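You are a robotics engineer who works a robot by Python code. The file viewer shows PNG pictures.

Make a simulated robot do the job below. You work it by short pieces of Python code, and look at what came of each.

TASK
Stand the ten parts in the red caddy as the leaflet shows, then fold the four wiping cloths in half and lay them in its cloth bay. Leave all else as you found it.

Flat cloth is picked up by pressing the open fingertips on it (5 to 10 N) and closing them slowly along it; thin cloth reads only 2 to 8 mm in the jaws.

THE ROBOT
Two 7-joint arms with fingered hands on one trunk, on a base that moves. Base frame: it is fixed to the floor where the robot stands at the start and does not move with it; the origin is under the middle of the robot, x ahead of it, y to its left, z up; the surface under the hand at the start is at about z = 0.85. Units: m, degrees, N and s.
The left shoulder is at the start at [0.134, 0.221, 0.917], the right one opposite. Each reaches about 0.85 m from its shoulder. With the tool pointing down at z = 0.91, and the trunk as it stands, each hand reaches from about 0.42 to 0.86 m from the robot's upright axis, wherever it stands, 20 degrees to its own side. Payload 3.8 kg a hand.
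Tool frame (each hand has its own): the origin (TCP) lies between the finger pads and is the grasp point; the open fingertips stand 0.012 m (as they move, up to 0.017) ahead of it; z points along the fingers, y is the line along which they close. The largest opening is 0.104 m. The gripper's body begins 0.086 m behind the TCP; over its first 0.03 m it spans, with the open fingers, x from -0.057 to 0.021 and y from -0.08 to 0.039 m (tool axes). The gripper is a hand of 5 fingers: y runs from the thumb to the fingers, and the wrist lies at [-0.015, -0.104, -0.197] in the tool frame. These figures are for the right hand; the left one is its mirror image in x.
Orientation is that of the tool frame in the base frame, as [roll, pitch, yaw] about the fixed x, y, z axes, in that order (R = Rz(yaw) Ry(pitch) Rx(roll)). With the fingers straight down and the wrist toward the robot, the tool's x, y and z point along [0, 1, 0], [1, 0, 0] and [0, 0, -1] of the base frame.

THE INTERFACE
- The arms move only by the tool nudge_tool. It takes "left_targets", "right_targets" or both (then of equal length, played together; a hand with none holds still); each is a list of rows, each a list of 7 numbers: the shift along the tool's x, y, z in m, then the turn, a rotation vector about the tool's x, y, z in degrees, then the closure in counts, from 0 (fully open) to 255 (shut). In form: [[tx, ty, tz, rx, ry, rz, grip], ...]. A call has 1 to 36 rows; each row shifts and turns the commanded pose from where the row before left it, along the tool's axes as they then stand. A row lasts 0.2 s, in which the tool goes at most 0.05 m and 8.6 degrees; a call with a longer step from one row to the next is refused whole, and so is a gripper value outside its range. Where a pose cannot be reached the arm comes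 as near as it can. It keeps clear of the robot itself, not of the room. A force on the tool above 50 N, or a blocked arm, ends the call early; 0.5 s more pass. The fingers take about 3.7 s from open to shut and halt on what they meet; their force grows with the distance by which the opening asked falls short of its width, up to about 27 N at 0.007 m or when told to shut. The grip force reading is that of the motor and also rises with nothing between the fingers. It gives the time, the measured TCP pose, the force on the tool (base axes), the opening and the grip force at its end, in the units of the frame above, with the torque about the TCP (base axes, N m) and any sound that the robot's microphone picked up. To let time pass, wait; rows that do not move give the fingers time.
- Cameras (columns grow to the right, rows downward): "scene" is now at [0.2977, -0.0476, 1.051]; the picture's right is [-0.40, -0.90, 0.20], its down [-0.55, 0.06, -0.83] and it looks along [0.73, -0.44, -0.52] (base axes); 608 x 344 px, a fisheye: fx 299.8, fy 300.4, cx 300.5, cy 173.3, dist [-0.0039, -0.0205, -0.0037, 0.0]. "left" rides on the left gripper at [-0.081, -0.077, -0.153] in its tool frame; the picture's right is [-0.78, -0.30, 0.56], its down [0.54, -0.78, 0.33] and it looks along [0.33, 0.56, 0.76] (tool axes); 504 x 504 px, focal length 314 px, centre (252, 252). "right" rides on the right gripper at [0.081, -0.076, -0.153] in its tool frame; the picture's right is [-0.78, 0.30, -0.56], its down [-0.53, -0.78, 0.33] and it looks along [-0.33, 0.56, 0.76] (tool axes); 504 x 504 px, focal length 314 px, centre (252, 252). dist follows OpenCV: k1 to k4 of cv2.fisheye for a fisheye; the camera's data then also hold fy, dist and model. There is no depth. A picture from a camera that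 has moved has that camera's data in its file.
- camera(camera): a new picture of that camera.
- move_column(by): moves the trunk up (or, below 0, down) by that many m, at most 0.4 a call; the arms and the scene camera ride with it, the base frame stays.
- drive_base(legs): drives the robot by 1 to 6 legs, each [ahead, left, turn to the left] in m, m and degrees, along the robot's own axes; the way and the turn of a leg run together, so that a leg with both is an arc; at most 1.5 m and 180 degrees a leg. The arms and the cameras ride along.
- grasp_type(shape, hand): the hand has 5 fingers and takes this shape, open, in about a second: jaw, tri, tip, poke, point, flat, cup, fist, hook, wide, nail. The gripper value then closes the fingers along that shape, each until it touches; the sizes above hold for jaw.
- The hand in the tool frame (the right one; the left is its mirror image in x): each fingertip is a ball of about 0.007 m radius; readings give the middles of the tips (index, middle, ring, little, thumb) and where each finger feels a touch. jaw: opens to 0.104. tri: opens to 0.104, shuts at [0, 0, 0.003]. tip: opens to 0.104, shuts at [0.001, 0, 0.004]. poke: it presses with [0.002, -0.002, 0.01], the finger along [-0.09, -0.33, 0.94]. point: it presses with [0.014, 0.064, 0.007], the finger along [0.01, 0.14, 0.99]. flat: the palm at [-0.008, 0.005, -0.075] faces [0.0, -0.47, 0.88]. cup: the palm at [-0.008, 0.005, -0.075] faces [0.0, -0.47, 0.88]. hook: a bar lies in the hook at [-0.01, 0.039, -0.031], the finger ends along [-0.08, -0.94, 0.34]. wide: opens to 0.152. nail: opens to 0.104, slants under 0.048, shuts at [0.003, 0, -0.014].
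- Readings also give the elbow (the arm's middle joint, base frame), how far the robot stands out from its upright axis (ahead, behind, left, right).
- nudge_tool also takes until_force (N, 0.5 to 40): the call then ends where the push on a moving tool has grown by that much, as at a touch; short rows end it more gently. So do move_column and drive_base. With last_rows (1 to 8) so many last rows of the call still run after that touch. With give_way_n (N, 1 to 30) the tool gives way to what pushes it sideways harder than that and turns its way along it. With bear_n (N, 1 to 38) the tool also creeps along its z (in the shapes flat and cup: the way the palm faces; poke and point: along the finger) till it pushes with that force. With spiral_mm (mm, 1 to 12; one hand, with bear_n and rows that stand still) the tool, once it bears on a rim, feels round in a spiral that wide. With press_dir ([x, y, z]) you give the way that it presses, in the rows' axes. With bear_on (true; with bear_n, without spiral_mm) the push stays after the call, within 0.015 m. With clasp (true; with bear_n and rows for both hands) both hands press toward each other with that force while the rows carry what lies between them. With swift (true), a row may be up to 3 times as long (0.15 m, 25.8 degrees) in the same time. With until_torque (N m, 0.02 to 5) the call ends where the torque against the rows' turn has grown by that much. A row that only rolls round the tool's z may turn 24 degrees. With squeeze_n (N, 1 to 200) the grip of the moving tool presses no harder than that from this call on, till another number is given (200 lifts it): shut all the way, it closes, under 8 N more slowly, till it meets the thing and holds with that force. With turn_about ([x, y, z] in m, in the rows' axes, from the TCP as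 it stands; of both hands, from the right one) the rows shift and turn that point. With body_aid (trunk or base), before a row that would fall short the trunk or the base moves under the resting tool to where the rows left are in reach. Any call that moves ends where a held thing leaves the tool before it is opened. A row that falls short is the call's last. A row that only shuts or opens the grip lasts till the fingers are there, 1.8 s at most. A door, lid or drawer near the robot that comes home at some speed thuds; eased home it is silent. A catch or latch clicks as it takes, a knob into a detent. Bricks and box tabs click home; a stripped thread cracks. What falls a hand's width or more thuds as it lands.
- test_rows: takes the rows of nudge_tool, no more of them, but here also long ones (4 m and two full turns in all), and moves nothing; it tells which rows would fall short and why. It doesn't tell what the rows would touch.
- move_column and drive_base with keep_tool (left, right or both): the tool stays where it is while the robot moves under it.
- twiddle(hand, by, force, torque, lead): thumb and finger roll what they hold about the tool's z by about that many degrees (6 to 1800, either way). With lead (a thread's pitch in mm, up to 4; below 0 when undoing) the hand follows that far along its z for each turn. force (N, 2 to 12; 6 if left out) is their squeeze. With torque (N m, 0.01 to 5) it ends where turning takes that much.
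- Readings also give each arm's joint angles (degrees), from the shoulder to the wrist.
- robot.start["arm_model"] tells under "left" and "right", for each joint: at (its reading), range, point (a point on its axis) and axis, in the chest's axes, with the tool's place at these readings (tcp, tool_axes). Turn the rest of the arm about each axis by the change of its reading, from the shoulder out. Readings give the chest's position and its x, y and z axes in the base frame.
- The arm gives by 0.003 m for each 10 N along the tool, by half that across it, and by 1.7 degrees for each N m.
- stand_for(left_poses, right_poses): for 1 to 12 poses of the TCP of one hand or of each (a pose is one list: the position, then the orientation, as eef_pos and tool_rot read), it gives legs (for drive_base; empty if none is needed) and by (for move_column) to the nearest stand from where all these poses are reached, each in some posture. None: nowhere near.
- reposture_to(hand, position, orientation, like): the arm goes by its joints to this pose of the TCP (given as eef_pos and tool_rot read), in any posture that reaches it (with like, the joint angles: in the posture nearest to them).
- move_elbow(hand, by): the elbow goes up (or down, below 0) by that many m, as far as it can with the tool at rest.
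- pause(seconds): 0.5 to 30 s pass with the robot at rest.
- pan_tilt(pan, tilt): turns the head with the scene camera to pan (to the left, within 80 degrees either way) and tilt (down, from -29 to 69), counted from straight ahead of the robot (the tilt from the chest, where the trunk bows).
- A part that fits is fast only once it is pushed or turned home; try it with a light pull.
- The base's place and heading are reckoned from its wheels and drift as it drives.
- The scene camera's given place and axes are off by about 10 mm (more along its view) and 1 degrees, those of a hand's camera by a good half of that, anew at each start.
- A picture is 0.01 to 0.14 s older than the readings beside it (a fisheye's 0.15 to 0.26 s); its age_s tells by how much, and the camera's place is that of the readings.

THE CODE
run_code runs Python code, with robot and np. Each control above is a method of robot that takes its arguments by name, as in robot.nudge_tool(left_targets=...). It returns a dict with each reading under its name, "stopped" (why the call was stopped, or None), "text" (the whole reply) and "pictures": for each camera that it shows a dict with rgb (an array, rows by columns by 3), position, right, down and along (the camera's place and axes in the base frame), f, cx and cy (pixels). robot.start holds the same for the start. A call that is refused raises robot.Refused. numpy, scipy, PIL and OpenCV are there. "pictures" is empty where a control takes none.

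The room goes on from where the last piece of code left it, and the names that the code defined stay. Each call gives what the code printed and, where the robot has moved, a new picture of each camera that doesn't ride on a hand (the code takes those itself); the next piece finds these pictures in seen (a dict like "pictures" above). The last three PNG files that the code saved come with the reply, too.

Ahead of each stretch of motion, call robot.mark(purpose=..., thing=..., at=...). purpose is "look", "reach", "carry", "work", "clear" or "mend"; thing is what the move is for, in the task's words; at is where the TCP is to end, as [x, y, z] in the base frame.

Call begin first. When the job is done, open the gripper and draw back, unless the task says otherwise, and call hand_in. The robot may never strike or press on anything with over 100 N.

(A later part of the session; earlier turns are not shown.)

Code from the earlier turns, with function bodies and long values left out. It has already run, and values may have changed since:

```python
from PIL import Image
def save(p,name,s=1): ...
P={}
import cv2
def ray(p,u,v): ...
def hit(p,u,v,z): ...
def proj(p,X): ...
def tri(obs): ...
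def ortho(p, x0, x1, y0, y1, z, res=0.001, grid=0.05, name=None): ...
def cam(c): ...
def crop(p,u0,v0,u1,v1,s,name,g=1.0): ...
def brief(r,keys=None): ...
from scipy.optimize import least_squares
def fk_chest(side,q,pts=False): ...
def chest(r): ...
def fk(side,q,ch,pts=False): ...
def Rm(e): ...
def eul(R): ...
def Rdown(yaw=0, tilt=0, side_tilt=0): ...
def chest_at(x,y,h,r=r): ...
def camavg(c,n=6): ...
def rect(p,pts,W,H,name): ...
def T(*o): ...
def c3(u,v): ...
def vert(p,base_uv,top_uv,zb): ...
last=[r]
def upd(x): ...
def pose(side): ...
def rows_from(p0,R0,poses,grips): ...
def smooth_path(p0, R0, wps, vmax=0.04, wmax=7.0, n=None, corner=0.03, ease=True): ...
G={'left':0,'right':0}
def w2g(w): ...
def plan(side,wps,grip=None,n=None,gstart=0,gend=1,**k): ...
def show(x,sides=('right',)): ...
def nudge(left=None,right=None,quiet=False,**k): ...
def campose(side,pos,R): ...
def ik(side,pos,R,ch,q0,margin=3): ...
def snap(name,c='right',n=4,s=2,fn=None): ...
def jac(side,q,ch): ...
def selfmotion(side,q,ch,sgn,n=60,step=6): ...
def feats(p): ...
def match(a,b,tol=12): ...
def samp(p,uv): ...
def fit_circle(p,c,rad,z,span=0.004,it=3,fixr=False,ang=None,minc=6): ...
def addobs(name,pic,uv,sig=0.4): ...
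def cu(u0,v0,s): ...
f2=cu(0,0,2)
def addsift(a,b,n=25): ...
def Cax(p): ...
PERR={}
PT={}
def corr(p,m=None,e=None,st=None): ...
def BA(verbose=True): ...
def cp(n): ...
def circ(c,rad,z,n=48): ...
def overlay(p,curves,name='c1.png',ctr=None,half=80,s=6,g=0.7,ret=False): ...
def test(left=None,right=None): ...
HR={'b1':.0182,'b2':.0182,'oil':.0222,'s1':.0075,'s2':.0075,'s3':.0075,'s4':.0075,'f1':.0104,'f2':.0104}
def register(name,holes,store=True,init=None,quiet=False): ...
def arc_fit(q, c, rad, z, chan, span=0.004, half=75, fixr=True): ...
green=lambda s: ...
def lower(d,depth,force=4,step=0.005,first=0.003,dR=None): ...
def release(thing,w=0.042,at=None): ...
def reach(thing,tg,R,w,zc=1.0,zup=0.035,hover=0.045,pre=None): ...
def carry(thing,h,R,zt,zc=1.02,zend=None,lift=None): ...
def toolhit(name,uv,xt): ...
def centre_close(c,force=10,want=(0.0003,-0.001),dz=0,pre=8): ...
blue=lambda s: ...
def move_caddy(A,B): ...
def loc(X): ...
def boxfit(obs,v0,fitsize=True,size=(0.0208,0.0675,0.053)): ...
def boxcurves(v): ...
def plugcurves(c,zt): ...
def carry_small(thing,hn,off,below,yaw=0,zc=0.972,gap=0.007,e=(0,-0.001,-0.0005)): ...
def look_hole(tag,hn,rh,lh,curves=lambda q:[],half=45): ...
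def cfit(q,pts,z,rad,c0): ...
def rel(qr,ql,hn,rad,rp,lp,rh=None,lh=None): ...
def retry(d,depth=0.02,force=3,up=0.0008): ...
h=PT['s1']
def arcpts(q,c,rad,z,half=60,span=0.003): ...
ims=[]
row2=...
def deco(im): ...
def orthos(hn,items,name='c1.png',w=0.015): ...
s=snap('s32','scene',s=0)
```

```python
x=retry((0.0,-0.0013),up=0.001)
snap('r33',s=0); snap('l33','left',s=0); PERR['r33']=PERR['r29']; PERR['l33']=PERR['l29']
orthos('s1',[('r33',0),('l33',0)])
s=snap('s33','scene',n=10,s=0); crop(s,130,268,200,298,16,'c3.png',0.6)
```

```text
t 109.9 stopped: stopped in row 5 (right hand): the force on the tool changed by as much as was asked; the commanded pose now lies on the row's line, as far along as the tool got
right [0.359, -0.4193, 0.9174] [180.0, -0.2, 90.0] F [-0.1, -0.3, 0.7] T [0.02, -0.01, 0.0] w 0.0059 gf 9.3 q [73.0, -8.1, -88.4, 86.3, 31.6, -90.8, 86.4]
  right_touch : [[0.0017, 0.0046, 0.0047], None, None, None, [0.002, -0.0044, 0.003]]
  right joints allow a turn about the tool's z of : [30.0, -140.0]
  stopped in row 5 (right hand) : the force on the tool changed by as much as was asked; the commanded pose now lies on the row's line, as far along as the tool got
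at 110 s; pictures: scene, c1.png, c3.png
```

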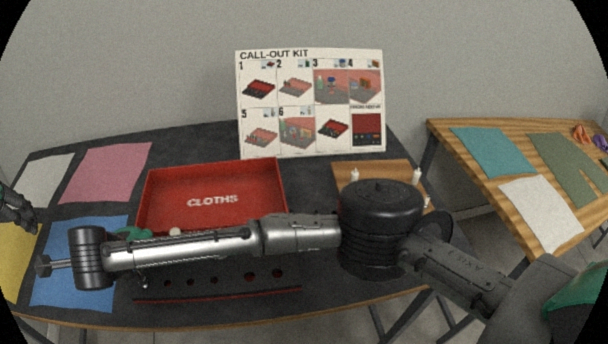

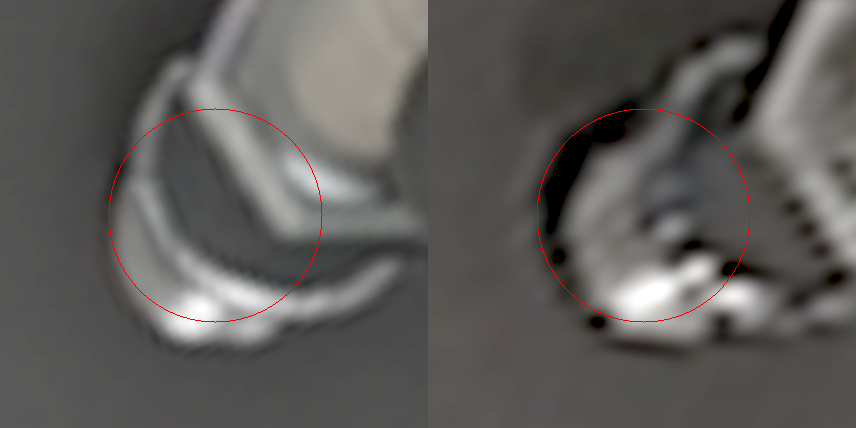

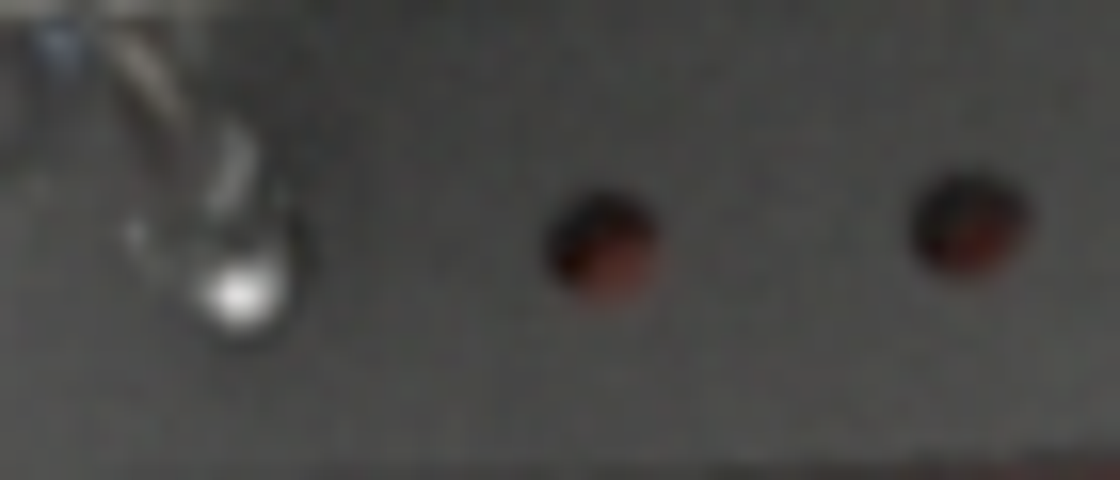

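```python
x=retry((0.0021,0.0002),up=0.0012)
snap('r34',s=0); snap('l34','left',s=0); PERR['r34']=PERR['r29']; PERR['l34']=PERR['l29']
orthos('s1',[('r34',0),('l34',0)])
crop(P['l34'],290,120,370,190,10,'c2.png',0.6)
```

```text
t 111.4 stopped: stopped in row 5 (right hand): the force on the tool changed by as much as was asked; the commanded pose now lies on the row's line, as far along as the tool got
right [0.3609, -0.4185, 0.9181] [180.0, -0.2, 90.0] F [-0.3, -0.3, 0.0] T [0.02, -0.04, 0.0] w 0.0059 gf 9.3 q [73.0, -8.2, -88.2, 85.9, 31.5, -90.7, 86.0]
  right_touch : [[0.002, 0.0049, 0.0041], None, None, None, [0.0018, -0.004, 0.0036]]
  right joints allow a turn about the tool's z of : [30.0, -140.0]
  stopped in row 5 (right hand) : the force on the tool changed by as much as was asked; the commanded pose now lies on the row's line, as far along as the tool got
at 111 s; pictures: scene, c1.png, c2.png
```

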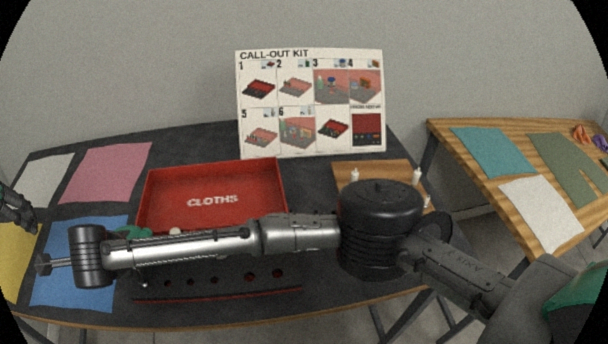

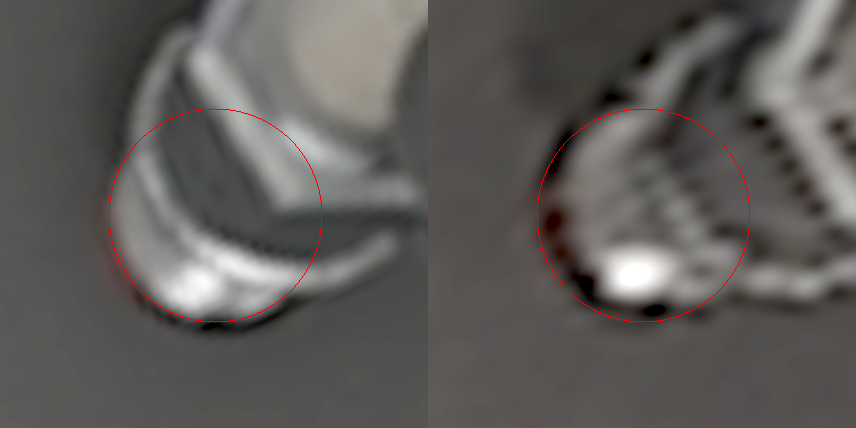

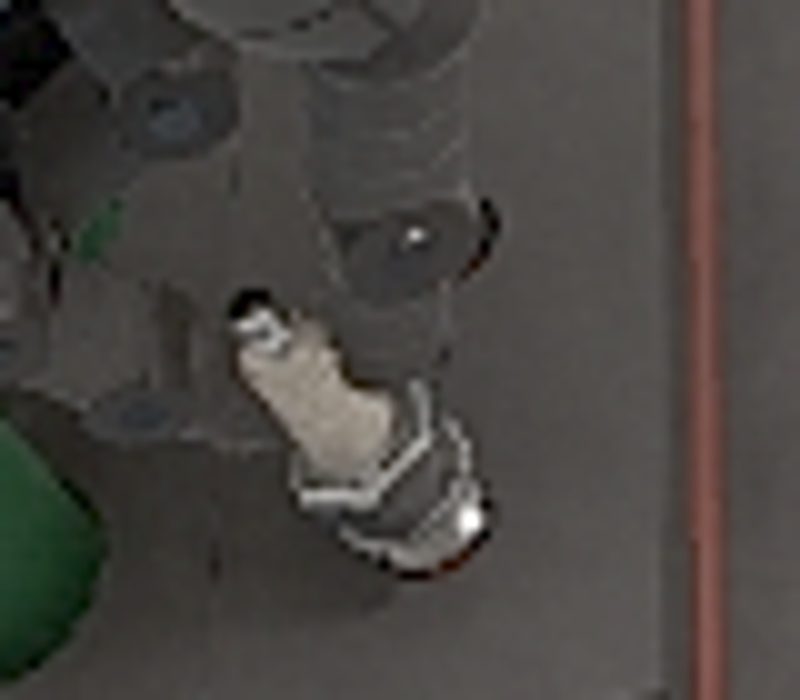

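```python
x=nudge(right=[[0,0,0,0,0,0,255]]*3,squeeze_n=18,bear_n=3,spiral_mm=3)
snap('r35',s=0); snap('l35','left',s=0); PERR['r35']=PERR['r29']; PERR['l35']=PERR['l29']
crop(P['l35'],290,120,370,190,10,'c2.png',0.6); crop(P['r35'],200,275,300,365,8,'c1.png',0.6)
```

```text
t 112.9 stopped: stopped in row 3 (right hand): the held thing left the tool; the commanded pose is now the measured one
right [0.3611, -0.4189, 0.917] [180.0, -0.2, 90.0] F [-0.2, -0.3, 0.1] T [0.03, -0.02, 0.01] w 0.0 gf 16.2 q [72.8, -8.2, -88.2, 85.8, 31.4, -90.5, 85.9]
  left_mean force : [-0.01, 0.08, -0.07]
  right_mean force : [-0.23, -0.54, 1.56]
  right joints allow a turn about the tool's z of : [30.0, -140.0]
  the right tool went since the first touch : [0.0007, -0.0002, -0.0006]
  stopped in row 3 (right hand) : the held thing left the tool; the commanded pose is now the measured one
at 114 s; pictures: scene, c2.png, c1.png
```

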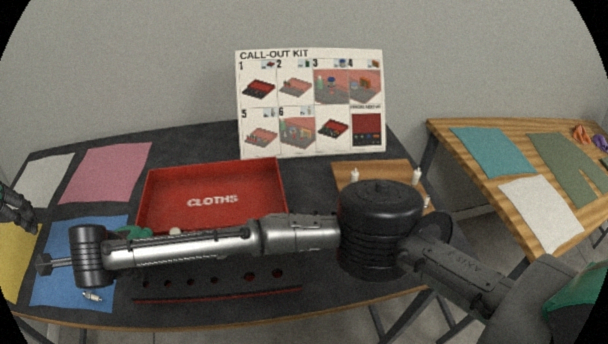

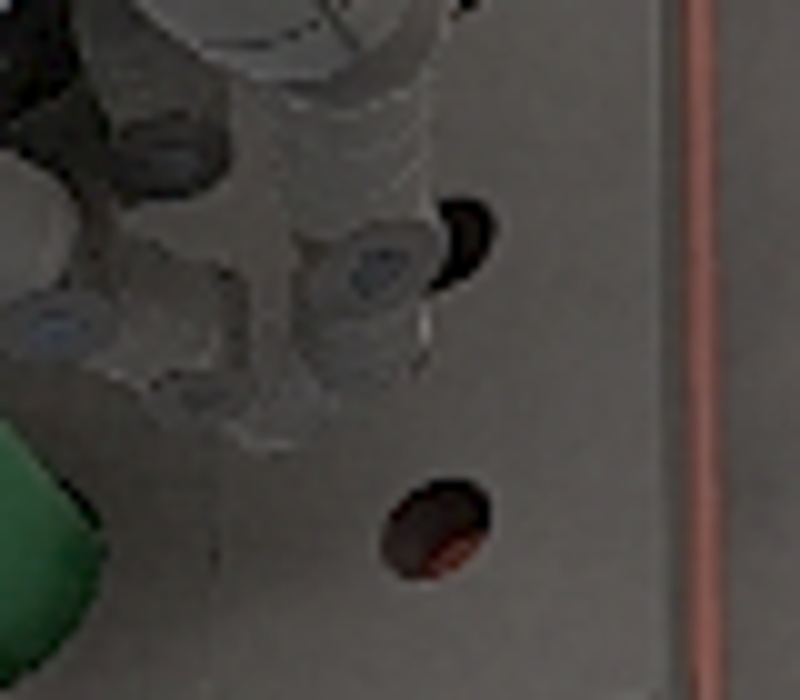

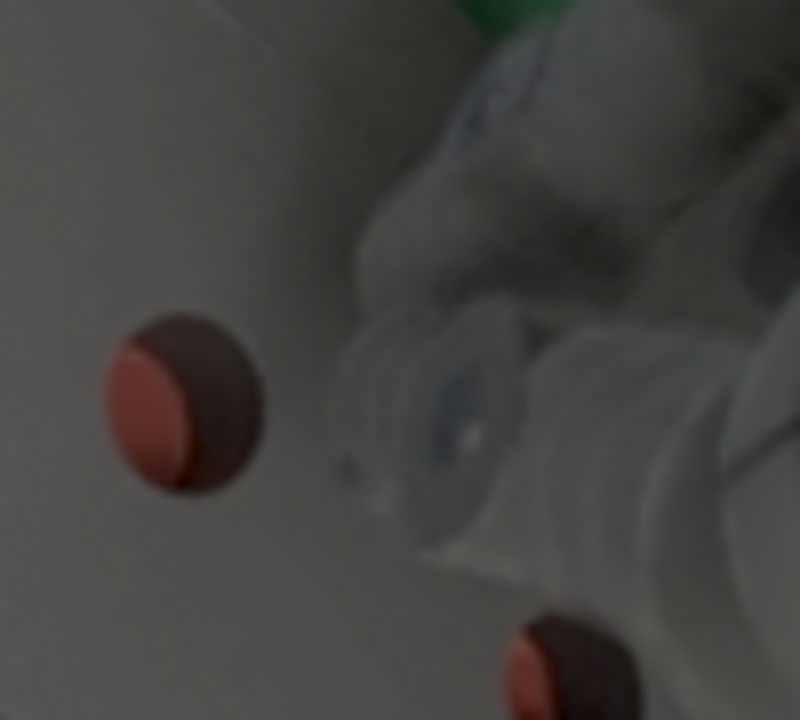

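```python
snap('r35',s=2); snap('l35','left',s=2); s=snap('s35','scene',s=0); crop(s,60,275,130,315,14,'c3.png',0.7)
```

```text
at 114 s; pictures: right.png, left.png, c3.png
```

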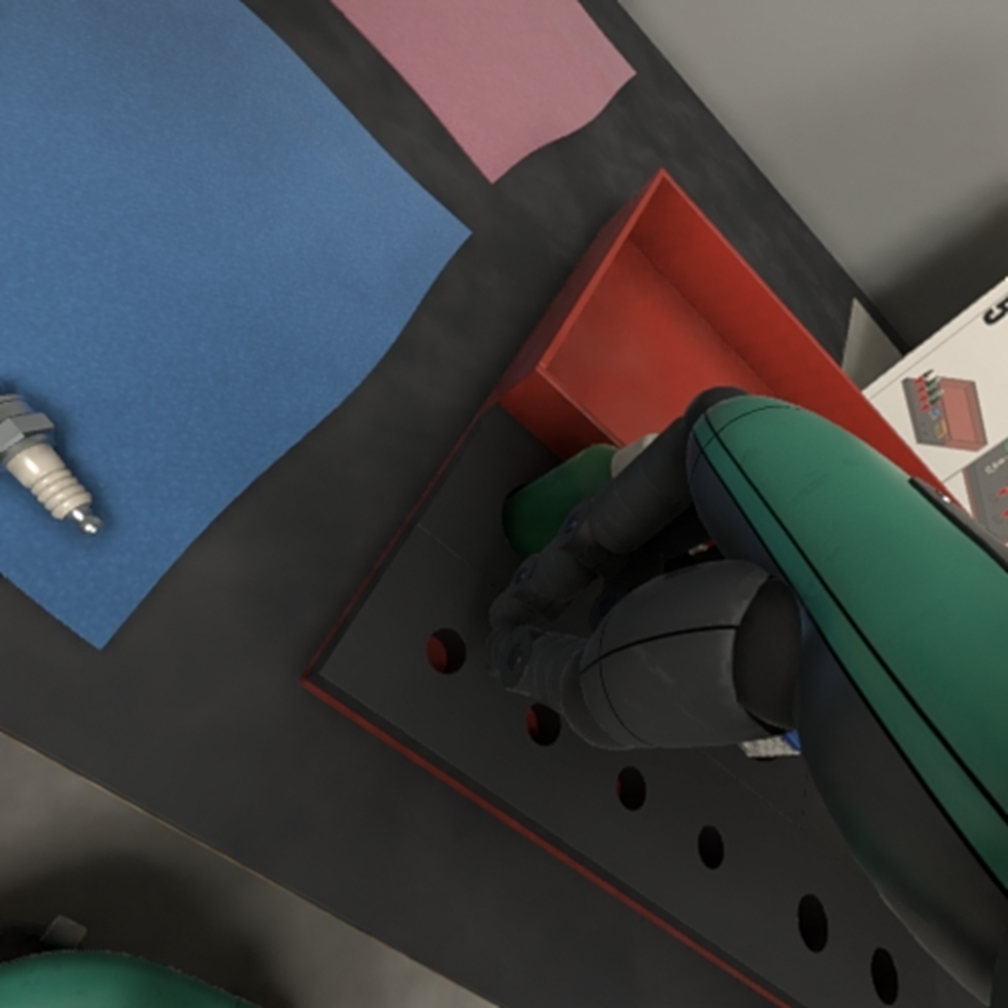

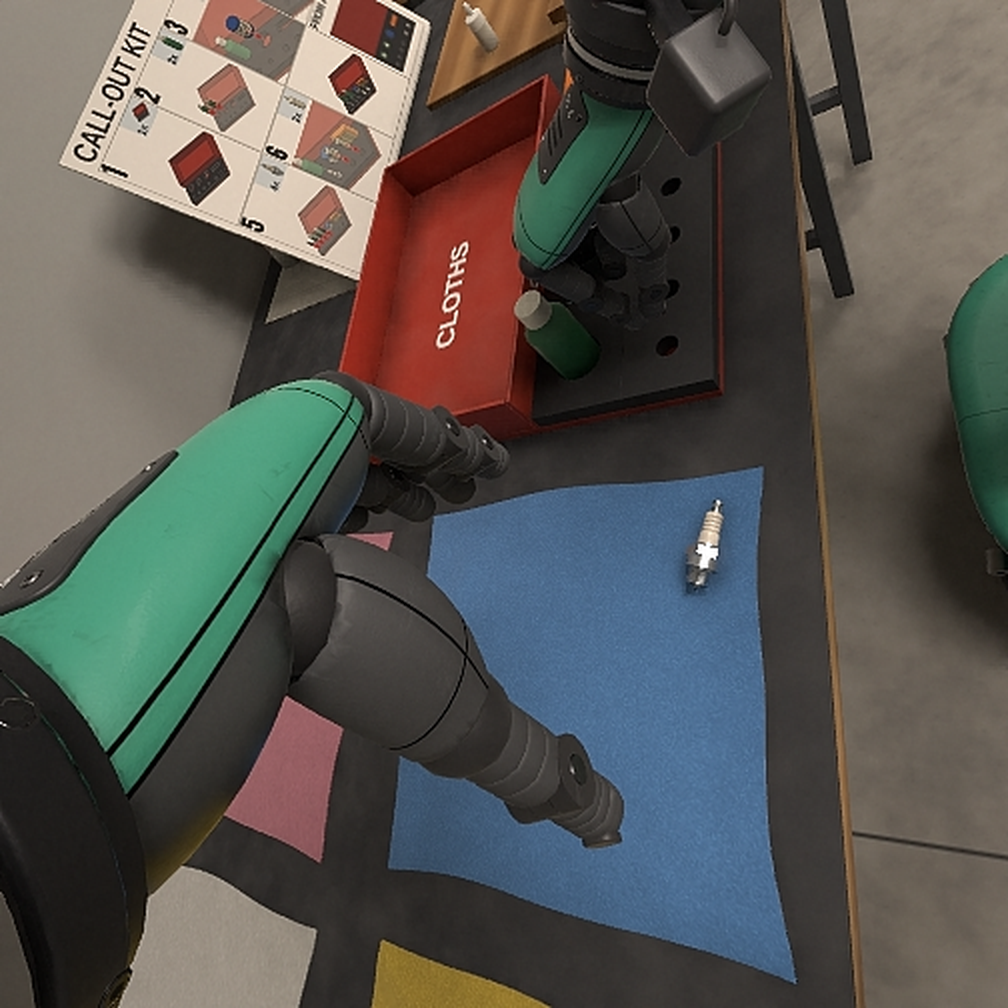

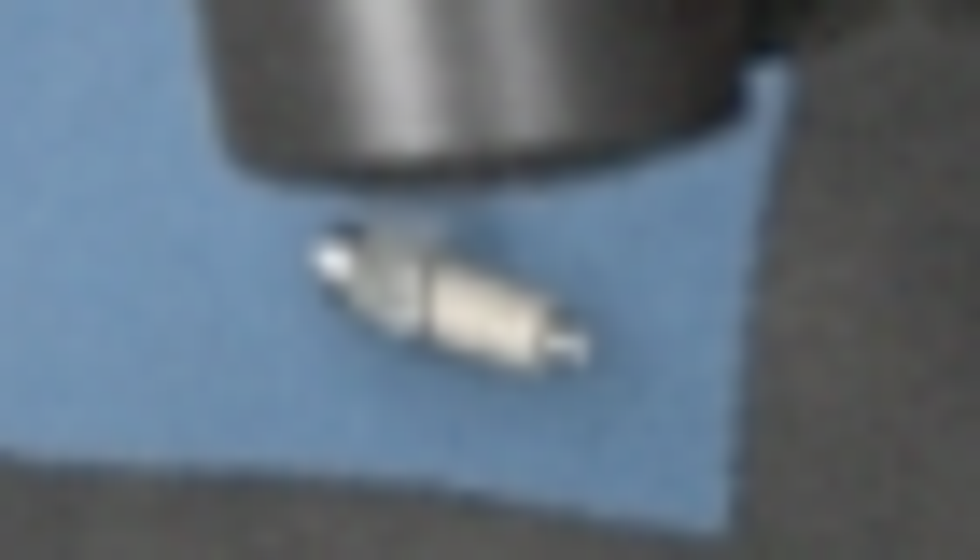

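```python
qr=register('r35',['s1','s3','s4','f1','f2'],store=False,init=PERR['r29']); ql=register('l35',['s1','s4'],store=False,init=PERR['l9'])
for n in ('r35','l35'): print(n,fit_circle(cp(n),PT['s1'],0.0075,PT['s1'][2],span=0.003),PT['s1'])
X,e=tri([(qr,*f2(96,529)),(ql,*f2(719,501))]); print('terminal end',X,e)
a=ortho(ql,0.325,0.385,-0.32,-0.235,0.860,res=0.0001,grid=0.01); b=ortho(qr,0.325,0.385,-0.32,-0.235,0.860,res=0.0001,grid=0.01)
Image.fromarray(np.vstack([a,b])).save('o1.png')
for n in ('30','31','32','33','34'): PERR['r'+n]=PERR['r35']; PERR['l'+n]=PERR['l35']
orthos('s1',[('r30',0),('r31',0),('r32',0)],'c1.png'); orthos('s1',[('r33',0),('r34',0),('r35',0)],'c2.png')
```

```text
r35 err deg [-0.09  0.01 -0.03] mm [ 0.2 -1.7 -0.7] n 5 res 0.09
l35 err deg [-0.04  0.01 -0.07] mm [-0.2  0.   0.6] n 2 res 0.03
r35 (array([ 0.3599, -0.4181]), np.float64(0.007743351393446263), np.float64(0.06504576462547894), 60) [ 0.36   -0.4181  0.8768]
l35 (array([ 0.3599, -0.4181]), np.float64(0.007602638999561094), np.float64(0.08859252194657079), 60) [ 0.36   -0.4181  0.8768]
terminal end [ 0.3471 -0.307   0.8605] [array([-0.9,  1. ]), array([-0.6,  0. ])]
at 114 s; pictures: o1.png, c1.png, c2.png
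```

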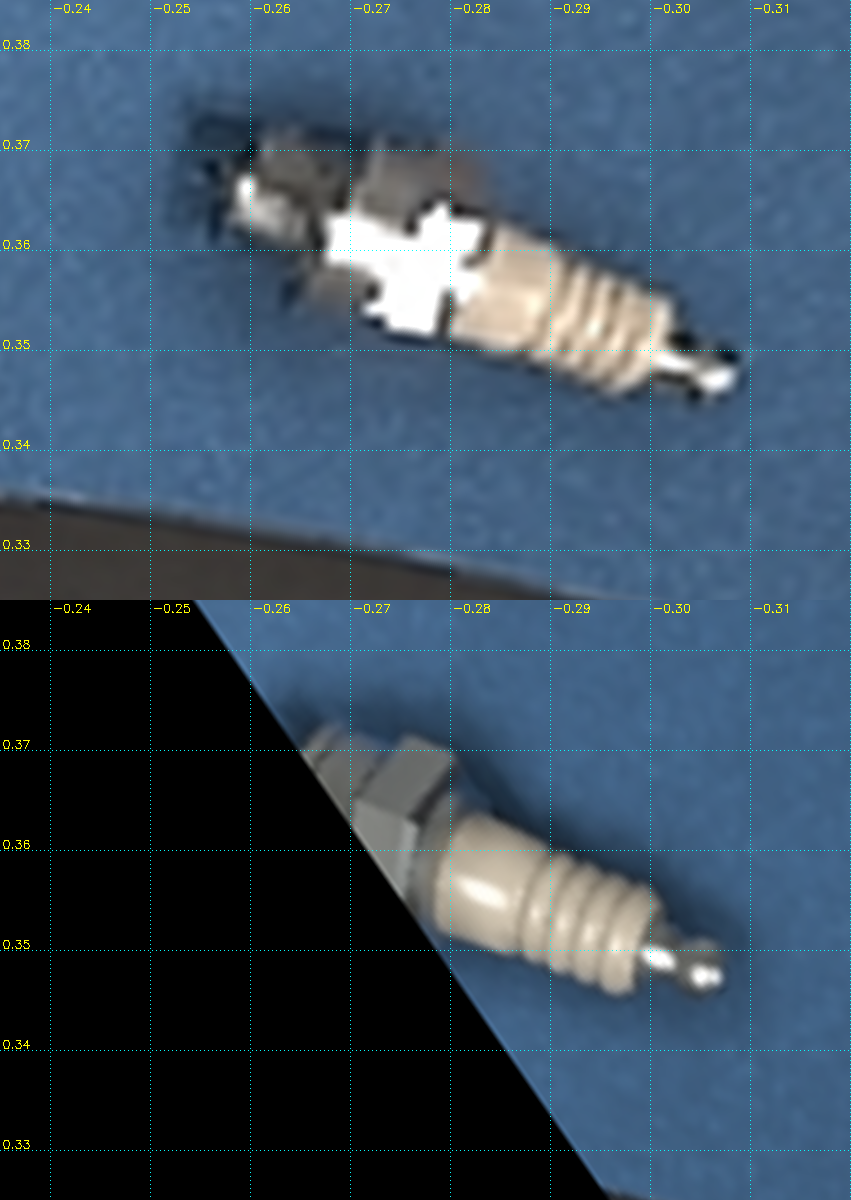

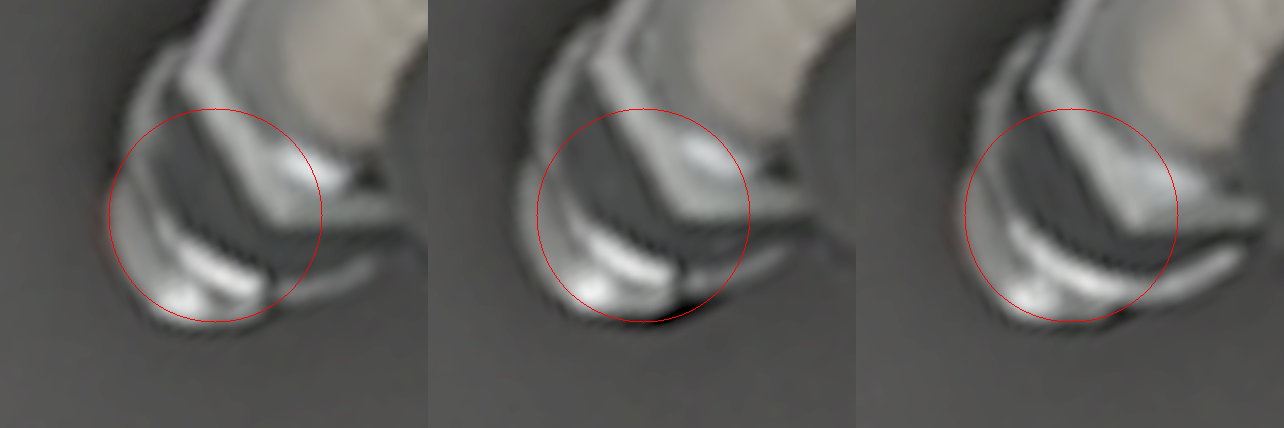

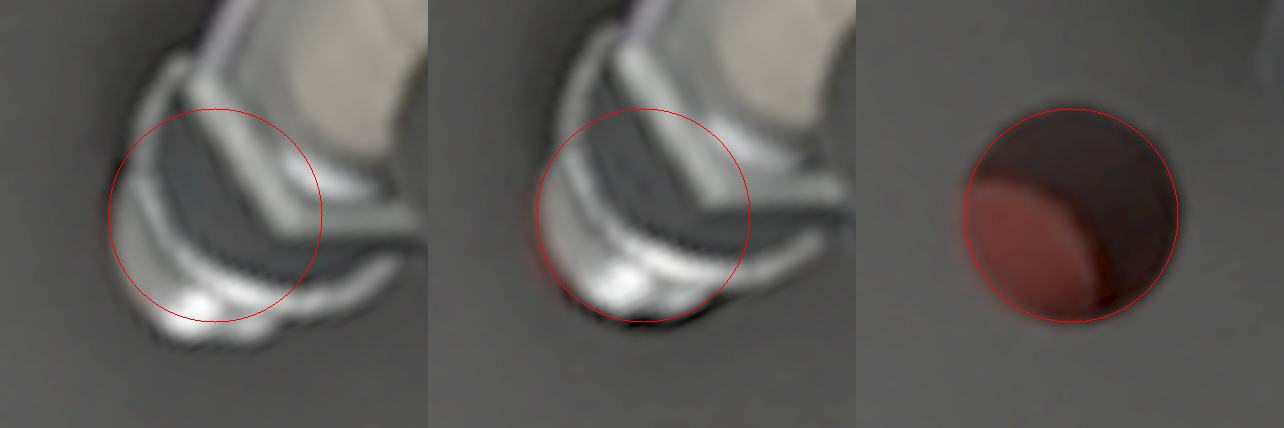

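```python
tg=PT['p2']+[0.0015,-0.0005,0]; tg[2]=0.9015
x=reach('spark plug 2',tg,Rdown(5),0.026,zc=0.972,zup=0.045,hover=0.04); print(x['right_fingertips'],x['right_elbow'])
p=corr(snap('r36',s=0)); overlay(p,plugcurves(p['tcp'],0.9165),half=60,s=7)
```

```text
rows 22
TEST: every row is in reach
t 119.3 stopped: None
right [0.4022, -0.9459, 0.9012] [179.9, -0.2, 95.1] F [-0.2, -0.2, 0.0] T [0.02, -0.02, 0.01] w 0.0266 gf 0.1 q [70.6, 76.7, -82.3, 108.8, 60.9, -43.6, 31.7]
  right joints allow a turn about the tool's z of : [150.0, -180.0]
[[0.0007, 0.0214, 0.0049], [-0.008, -0.0038, -0.0473], [-0.0242, -0.0077, -0.0546], [-0.0361, -0.0082, -0.0621], [-0.0001, -0.0205, 0.003]] [0.002, -1.09, 1.1771]
crop 198 253 7
at 119 s; pictures: scene, c1.png
```

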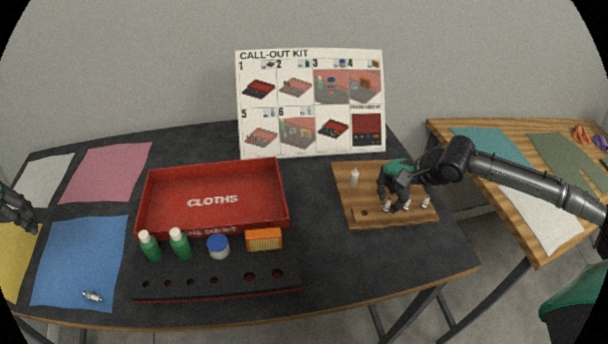

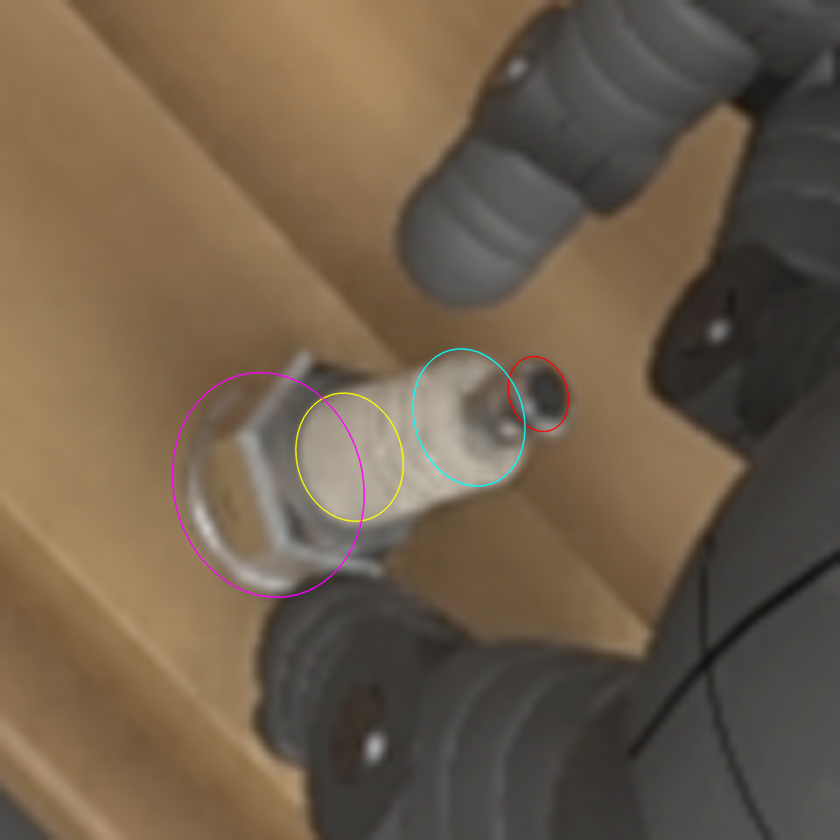

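```python
x=upd(robot.move_elbow(hand='right',by=-0.15)); show(x); print(x['right_elbow'])
p=corr(snap('r37',s=0)); overlay(p,plugcurves(p['tcp'],0.9165),half=60,s=7)
```

```text
t 121.4 stopped: None
right [0.402, -0.9459, 0.9009] [179.9, 0.0, 94.9] F [-0.1, 0.0, -0.2] T [0.01, -0.03, 0.0] w 0.0266 gf 0.0 q [15.4, 51.1, -10.0, 109.0, 47.2, -68.1, 11.3]
[-0.0169, -1.034, 1.033]
crop 198 253 7
at 121 s; pictures: scene, c1.png
```

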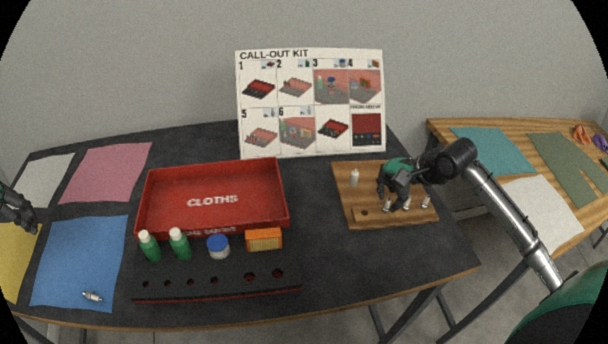

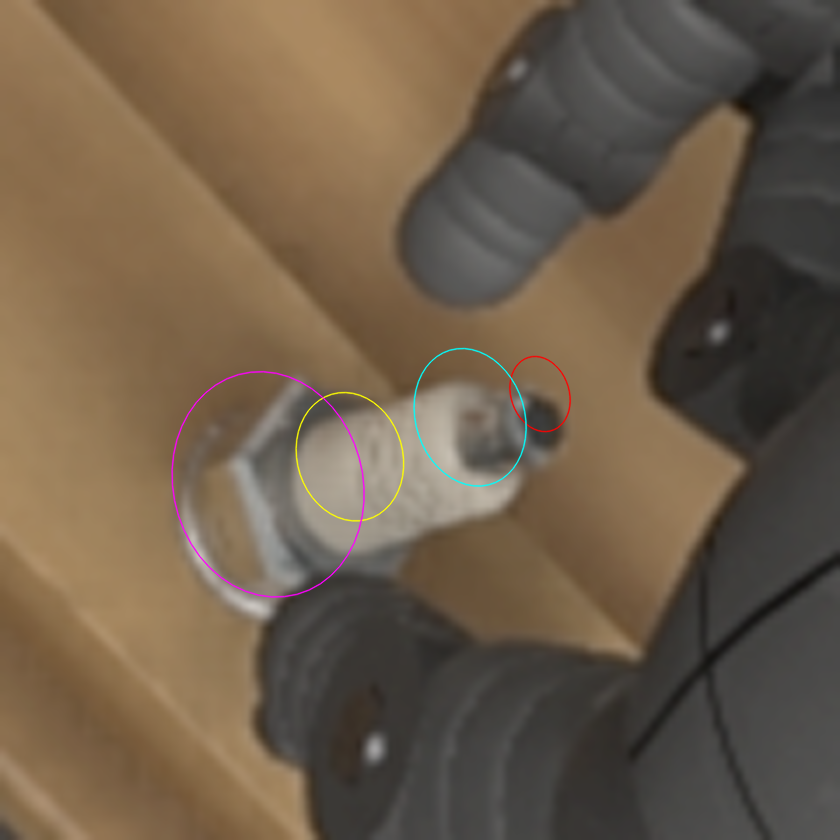

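```python
oc=overlay.cu; a=hit(p,*oc(535,426),0.9165); b=hit(p,*oc(349,488),0.8885); print(a,b)
x=centre_close((a+b)/2,8,want=(0.0006,0.0003),pre=6); print(x['right_fingertips'])
p=corr(snap('r38',s=0)); overlay(p,plugcurves(p['tcp'],0.9165),'c3.png',half=60,s=5)
t=x.get('right_touch')
if t and t[0] and t[4] and x['right_gripper_width']>0.003:
    off=(np.array(t[0][:2])+t[4][:2])/2; print(off)
    x=carry_small('spark plug 2','s2',off,0.0398,yaw=18,gap=0.005,e=(-0.0002,-0.0012,0))
    look_hole.er=PERR['r35']; look_hole.el=PERR['l35']
    qr,ql=look_hole('39','s2',['s1','s4','f1','f2','s3'],['s1','s4','f1','f2'])
```

```text
[ 0.3993 -0.9465  0.9165] [ 0.3993 -0.947   0.8885]
shift [-0.0012 -0.003  -0.    ]
t 123.7 stopped: None
right [0.3992, -0.9477, 0.9013] [179.9, 0.1, 94.9] F [-0.1, -0.1, 0.0] T [0.01, -0.02, 0.0] w 0.0056 gf 8.1 q [14.6, 51.7, -9.6, 109.4, 47.6, -67.8, 11.4]
  left_mean force : [-0.3, -0.54, 0.03]
  right_mean force : [-0.04, -0.15, -0.02]
  right_touch : [[0.0007, 0.0042, 0.0038], None, None, None, [0.0, -0.0054, 0.0034]]
  right joints allow a turn about the tool's z of : [80.0, -180.0]
[[0.0024, 0.0089, 0.0038], [-0.0085, -0.0027, -0.0535], [-0.0249, -0.0076, -0.062], [-0.0359, -0.0064, -0.0681], [-0.0003, -0.0106, 0.0036]]
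crop 199 253 5
[ 0.0003 -0.0006]
rows 20
TEST: every row is in reach
t 128.3 stopped: None
right [0.3523, -0.4625, 0.9229] [179.9, -0.3, 108.1] F [-0.2, -0.2, -0.1] T [0.01, -0.01, 0.0] w 0.0067 gf 8.0 q [49.7, 1.3, -67.8, 101.0, 15.5, -90.1, 51.1]
  right_touch : [[0.0019, 0.0042, 0.0042], None, None, None, [0.0012, -0.0051, 0.0029]]
  right joints allow a turn about the tool's z of : [40.0, -140.0]
 skip f1 (array([ 0.3317, -0.6195]), np.float64(0.010497271508020252), np.float64(0.0716416518810551), 35)
 skip f2 None
r39 err deg [ 0.03 -0.01 -0.01] mm [ 0.3 -0.5  0.1] n 3 res 0.05
 skip s4 (array([ 0.342 , -0.5542]), np.float64(0.008605701390475406), np.float64(0.4047401442881411), 52)
l39 err deg [-0.02  0.01 -0.05] mm [-0.2 -0.1  0.4] n 3 res 0.02
crop 196 274 9
crop 299 105 15
at 128 s; pictures: scene, c3.png, c1.png, c2.png
```

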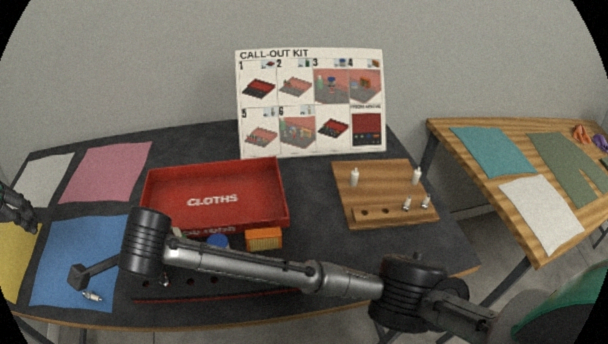

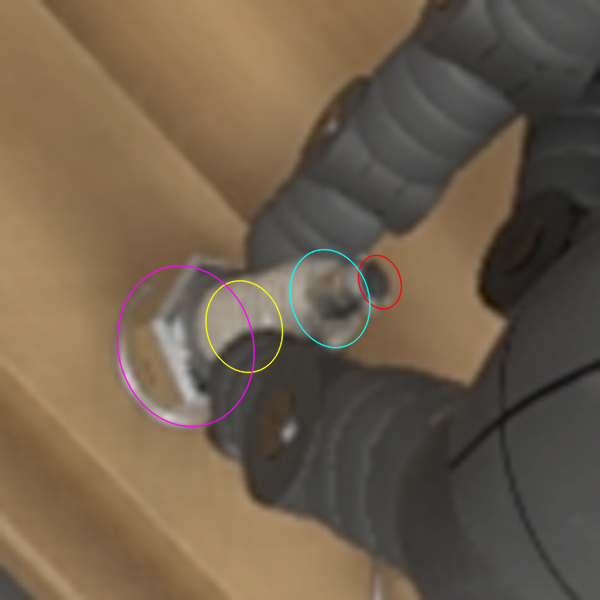

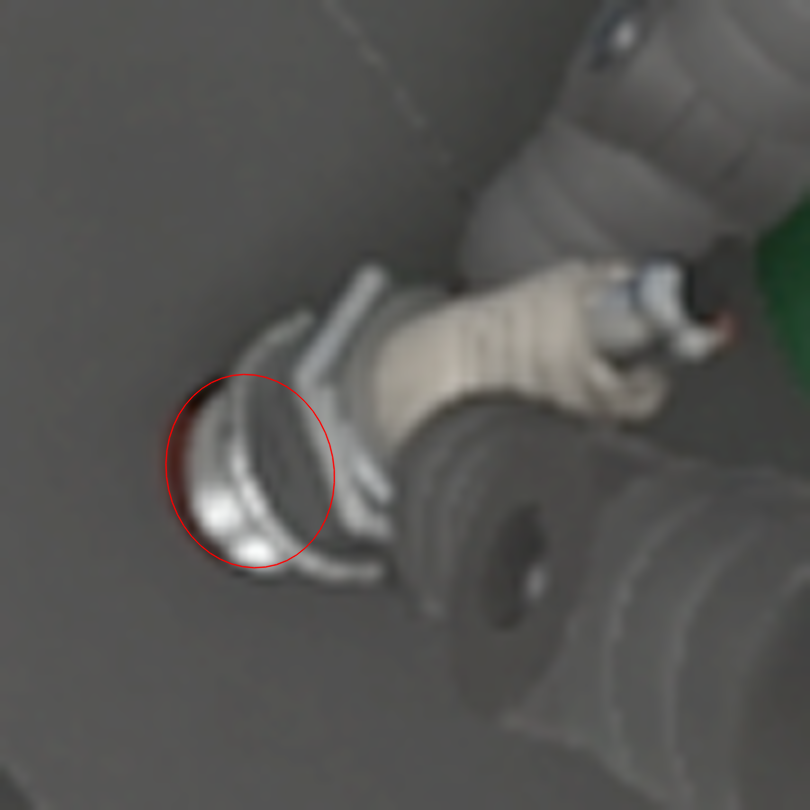

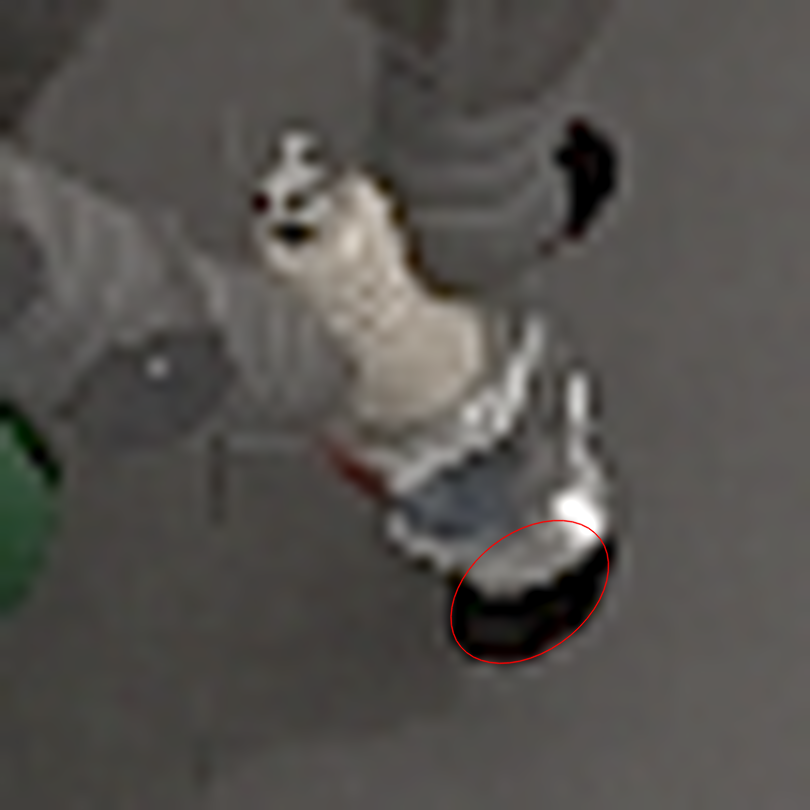

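```python
def joint(hn,obs,rad=0.007,dz0=0.007,fitr=False):
    h=PT[hn]
    def f(v):
        r=v[3] if fitr else rad
        return np.concatenate([(np.linalg.norm(np.array([hit(q,*uv,h[2]+v[2])[:2] for uv in pts])-h[:2]-v[:2],axis=1)-r)*1000*w for q,pts,w in obs]+[[(v[3]-rad)*1000]])
    s=least_squares(f,[0,0,dz0,rad],x_scale=1e-3); print('offset x,y,dz,r (mm)',(s.x*1000).round(2),'res',np.abs(s.fun).max().round(2)); return s.x
cr,cl=look_hole.cr,look_hole.cl
rp=[cr(*u) for u in [(215,390),(192,425),(186,465),(193,510),(215,548),(255,571)]]; lp=[cl(*u) for u in [(470,582),(500,595),(540,585),(580,560),(603,530)]]
for rad in (0.0065,0.007): v=joint('s2',[(qr,rp,1),(ql,lp,0.7)],rad)
v=joint('s2',[(qr,rp,1),(ql,lp,0.7)],0.007,fitr=True)
orthos('s2',[('r39',v[2]),('l39',v[2]),('r39',0)])
s=snap('s39','scene',n=10,s=0); crop(s,135,265,205,297,16,'c3.png',0.6)
```

```text
offset x,y,dz,r (mm) [-4.04  1.73  8.79  6.5 ] res 0.68
offset x,y,dz,r (mm) [-3.89  1.53  9.31  7.  ] res 0.36
offset x,y,dz,r (mm) [-3.81  1.43  9.53  7.23] res 0.24
at 128 s; pictures: c1.png, c3.png
```

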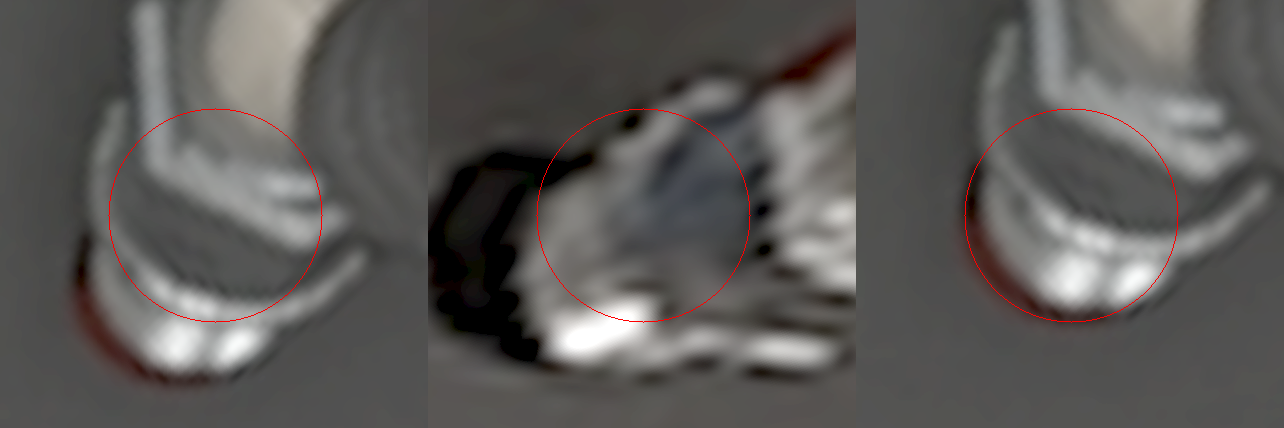

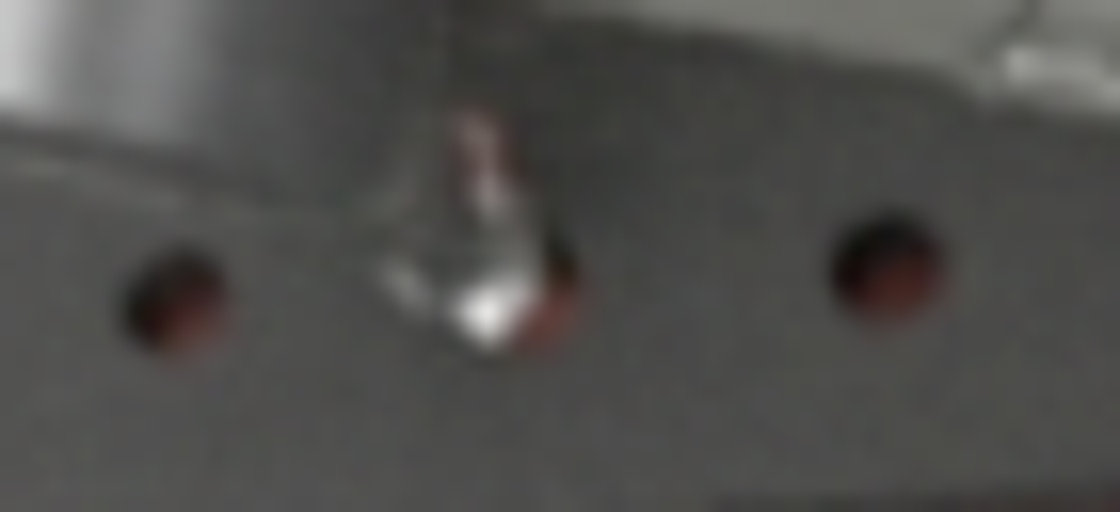

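```python
def shift(d,dR=None,n=2):
    p0,R0=pose('right'); R1=R0 if dR is None else dR@R0
    ps=[(p0+np.array(d)*[1,1,0.3],R1),(p0+np.array(d),R1)]
    return nudge(right=rows_from(p0,R0,ps,[G['right']]*len(ps)))
x=shift((0.0039,-0.0015,-0.005))
qr,ql=look_hole('40','s2',['s1','s4','f1','s3'],['s1','s4','f1','f2'])
s=snap('s40','scene',n=10,s=0); crop(s,135,265,205,297,16,'c3.png',0.6)
```

```text
t 129.2 stopped: None
right [0.3564, -0.4636, 0.9183] [179.9, -0.3, 108.1] F [-0.1, 0.0, -0.4] T [0.0, -0.02, 0.0] w 0.0064 gf 7.8 q [49.6, 1.4, -67.7, 100.1, 15.5, -89.1, 50.8]
  right_touch : [[0.0016, 0.0047, 0.0041], None, None, None, [0.0014, -0.0051, 0.0033]]
  right joints allow a turn about the tool's z of : [50.0, -140.0]
 skip f1 (array([ 0.3319, -0.6195]), np.float64(0.01038572788737674), np.float64(0.04753071703757737), 27)
r40 err deg [ 0.03 -0.01 -0.  ] mm [ 0.2 -0.5  0.1] n 3 res 0.09
l40 err deg [ 0.01  0.01 -0.03] mm [-0.4 -0.2  0.6] n 4 res 0.29
crop 196 277 9
crop 299 105 15
at 129 s; pictures: scene, c1.png, c2.png, c3.png
```

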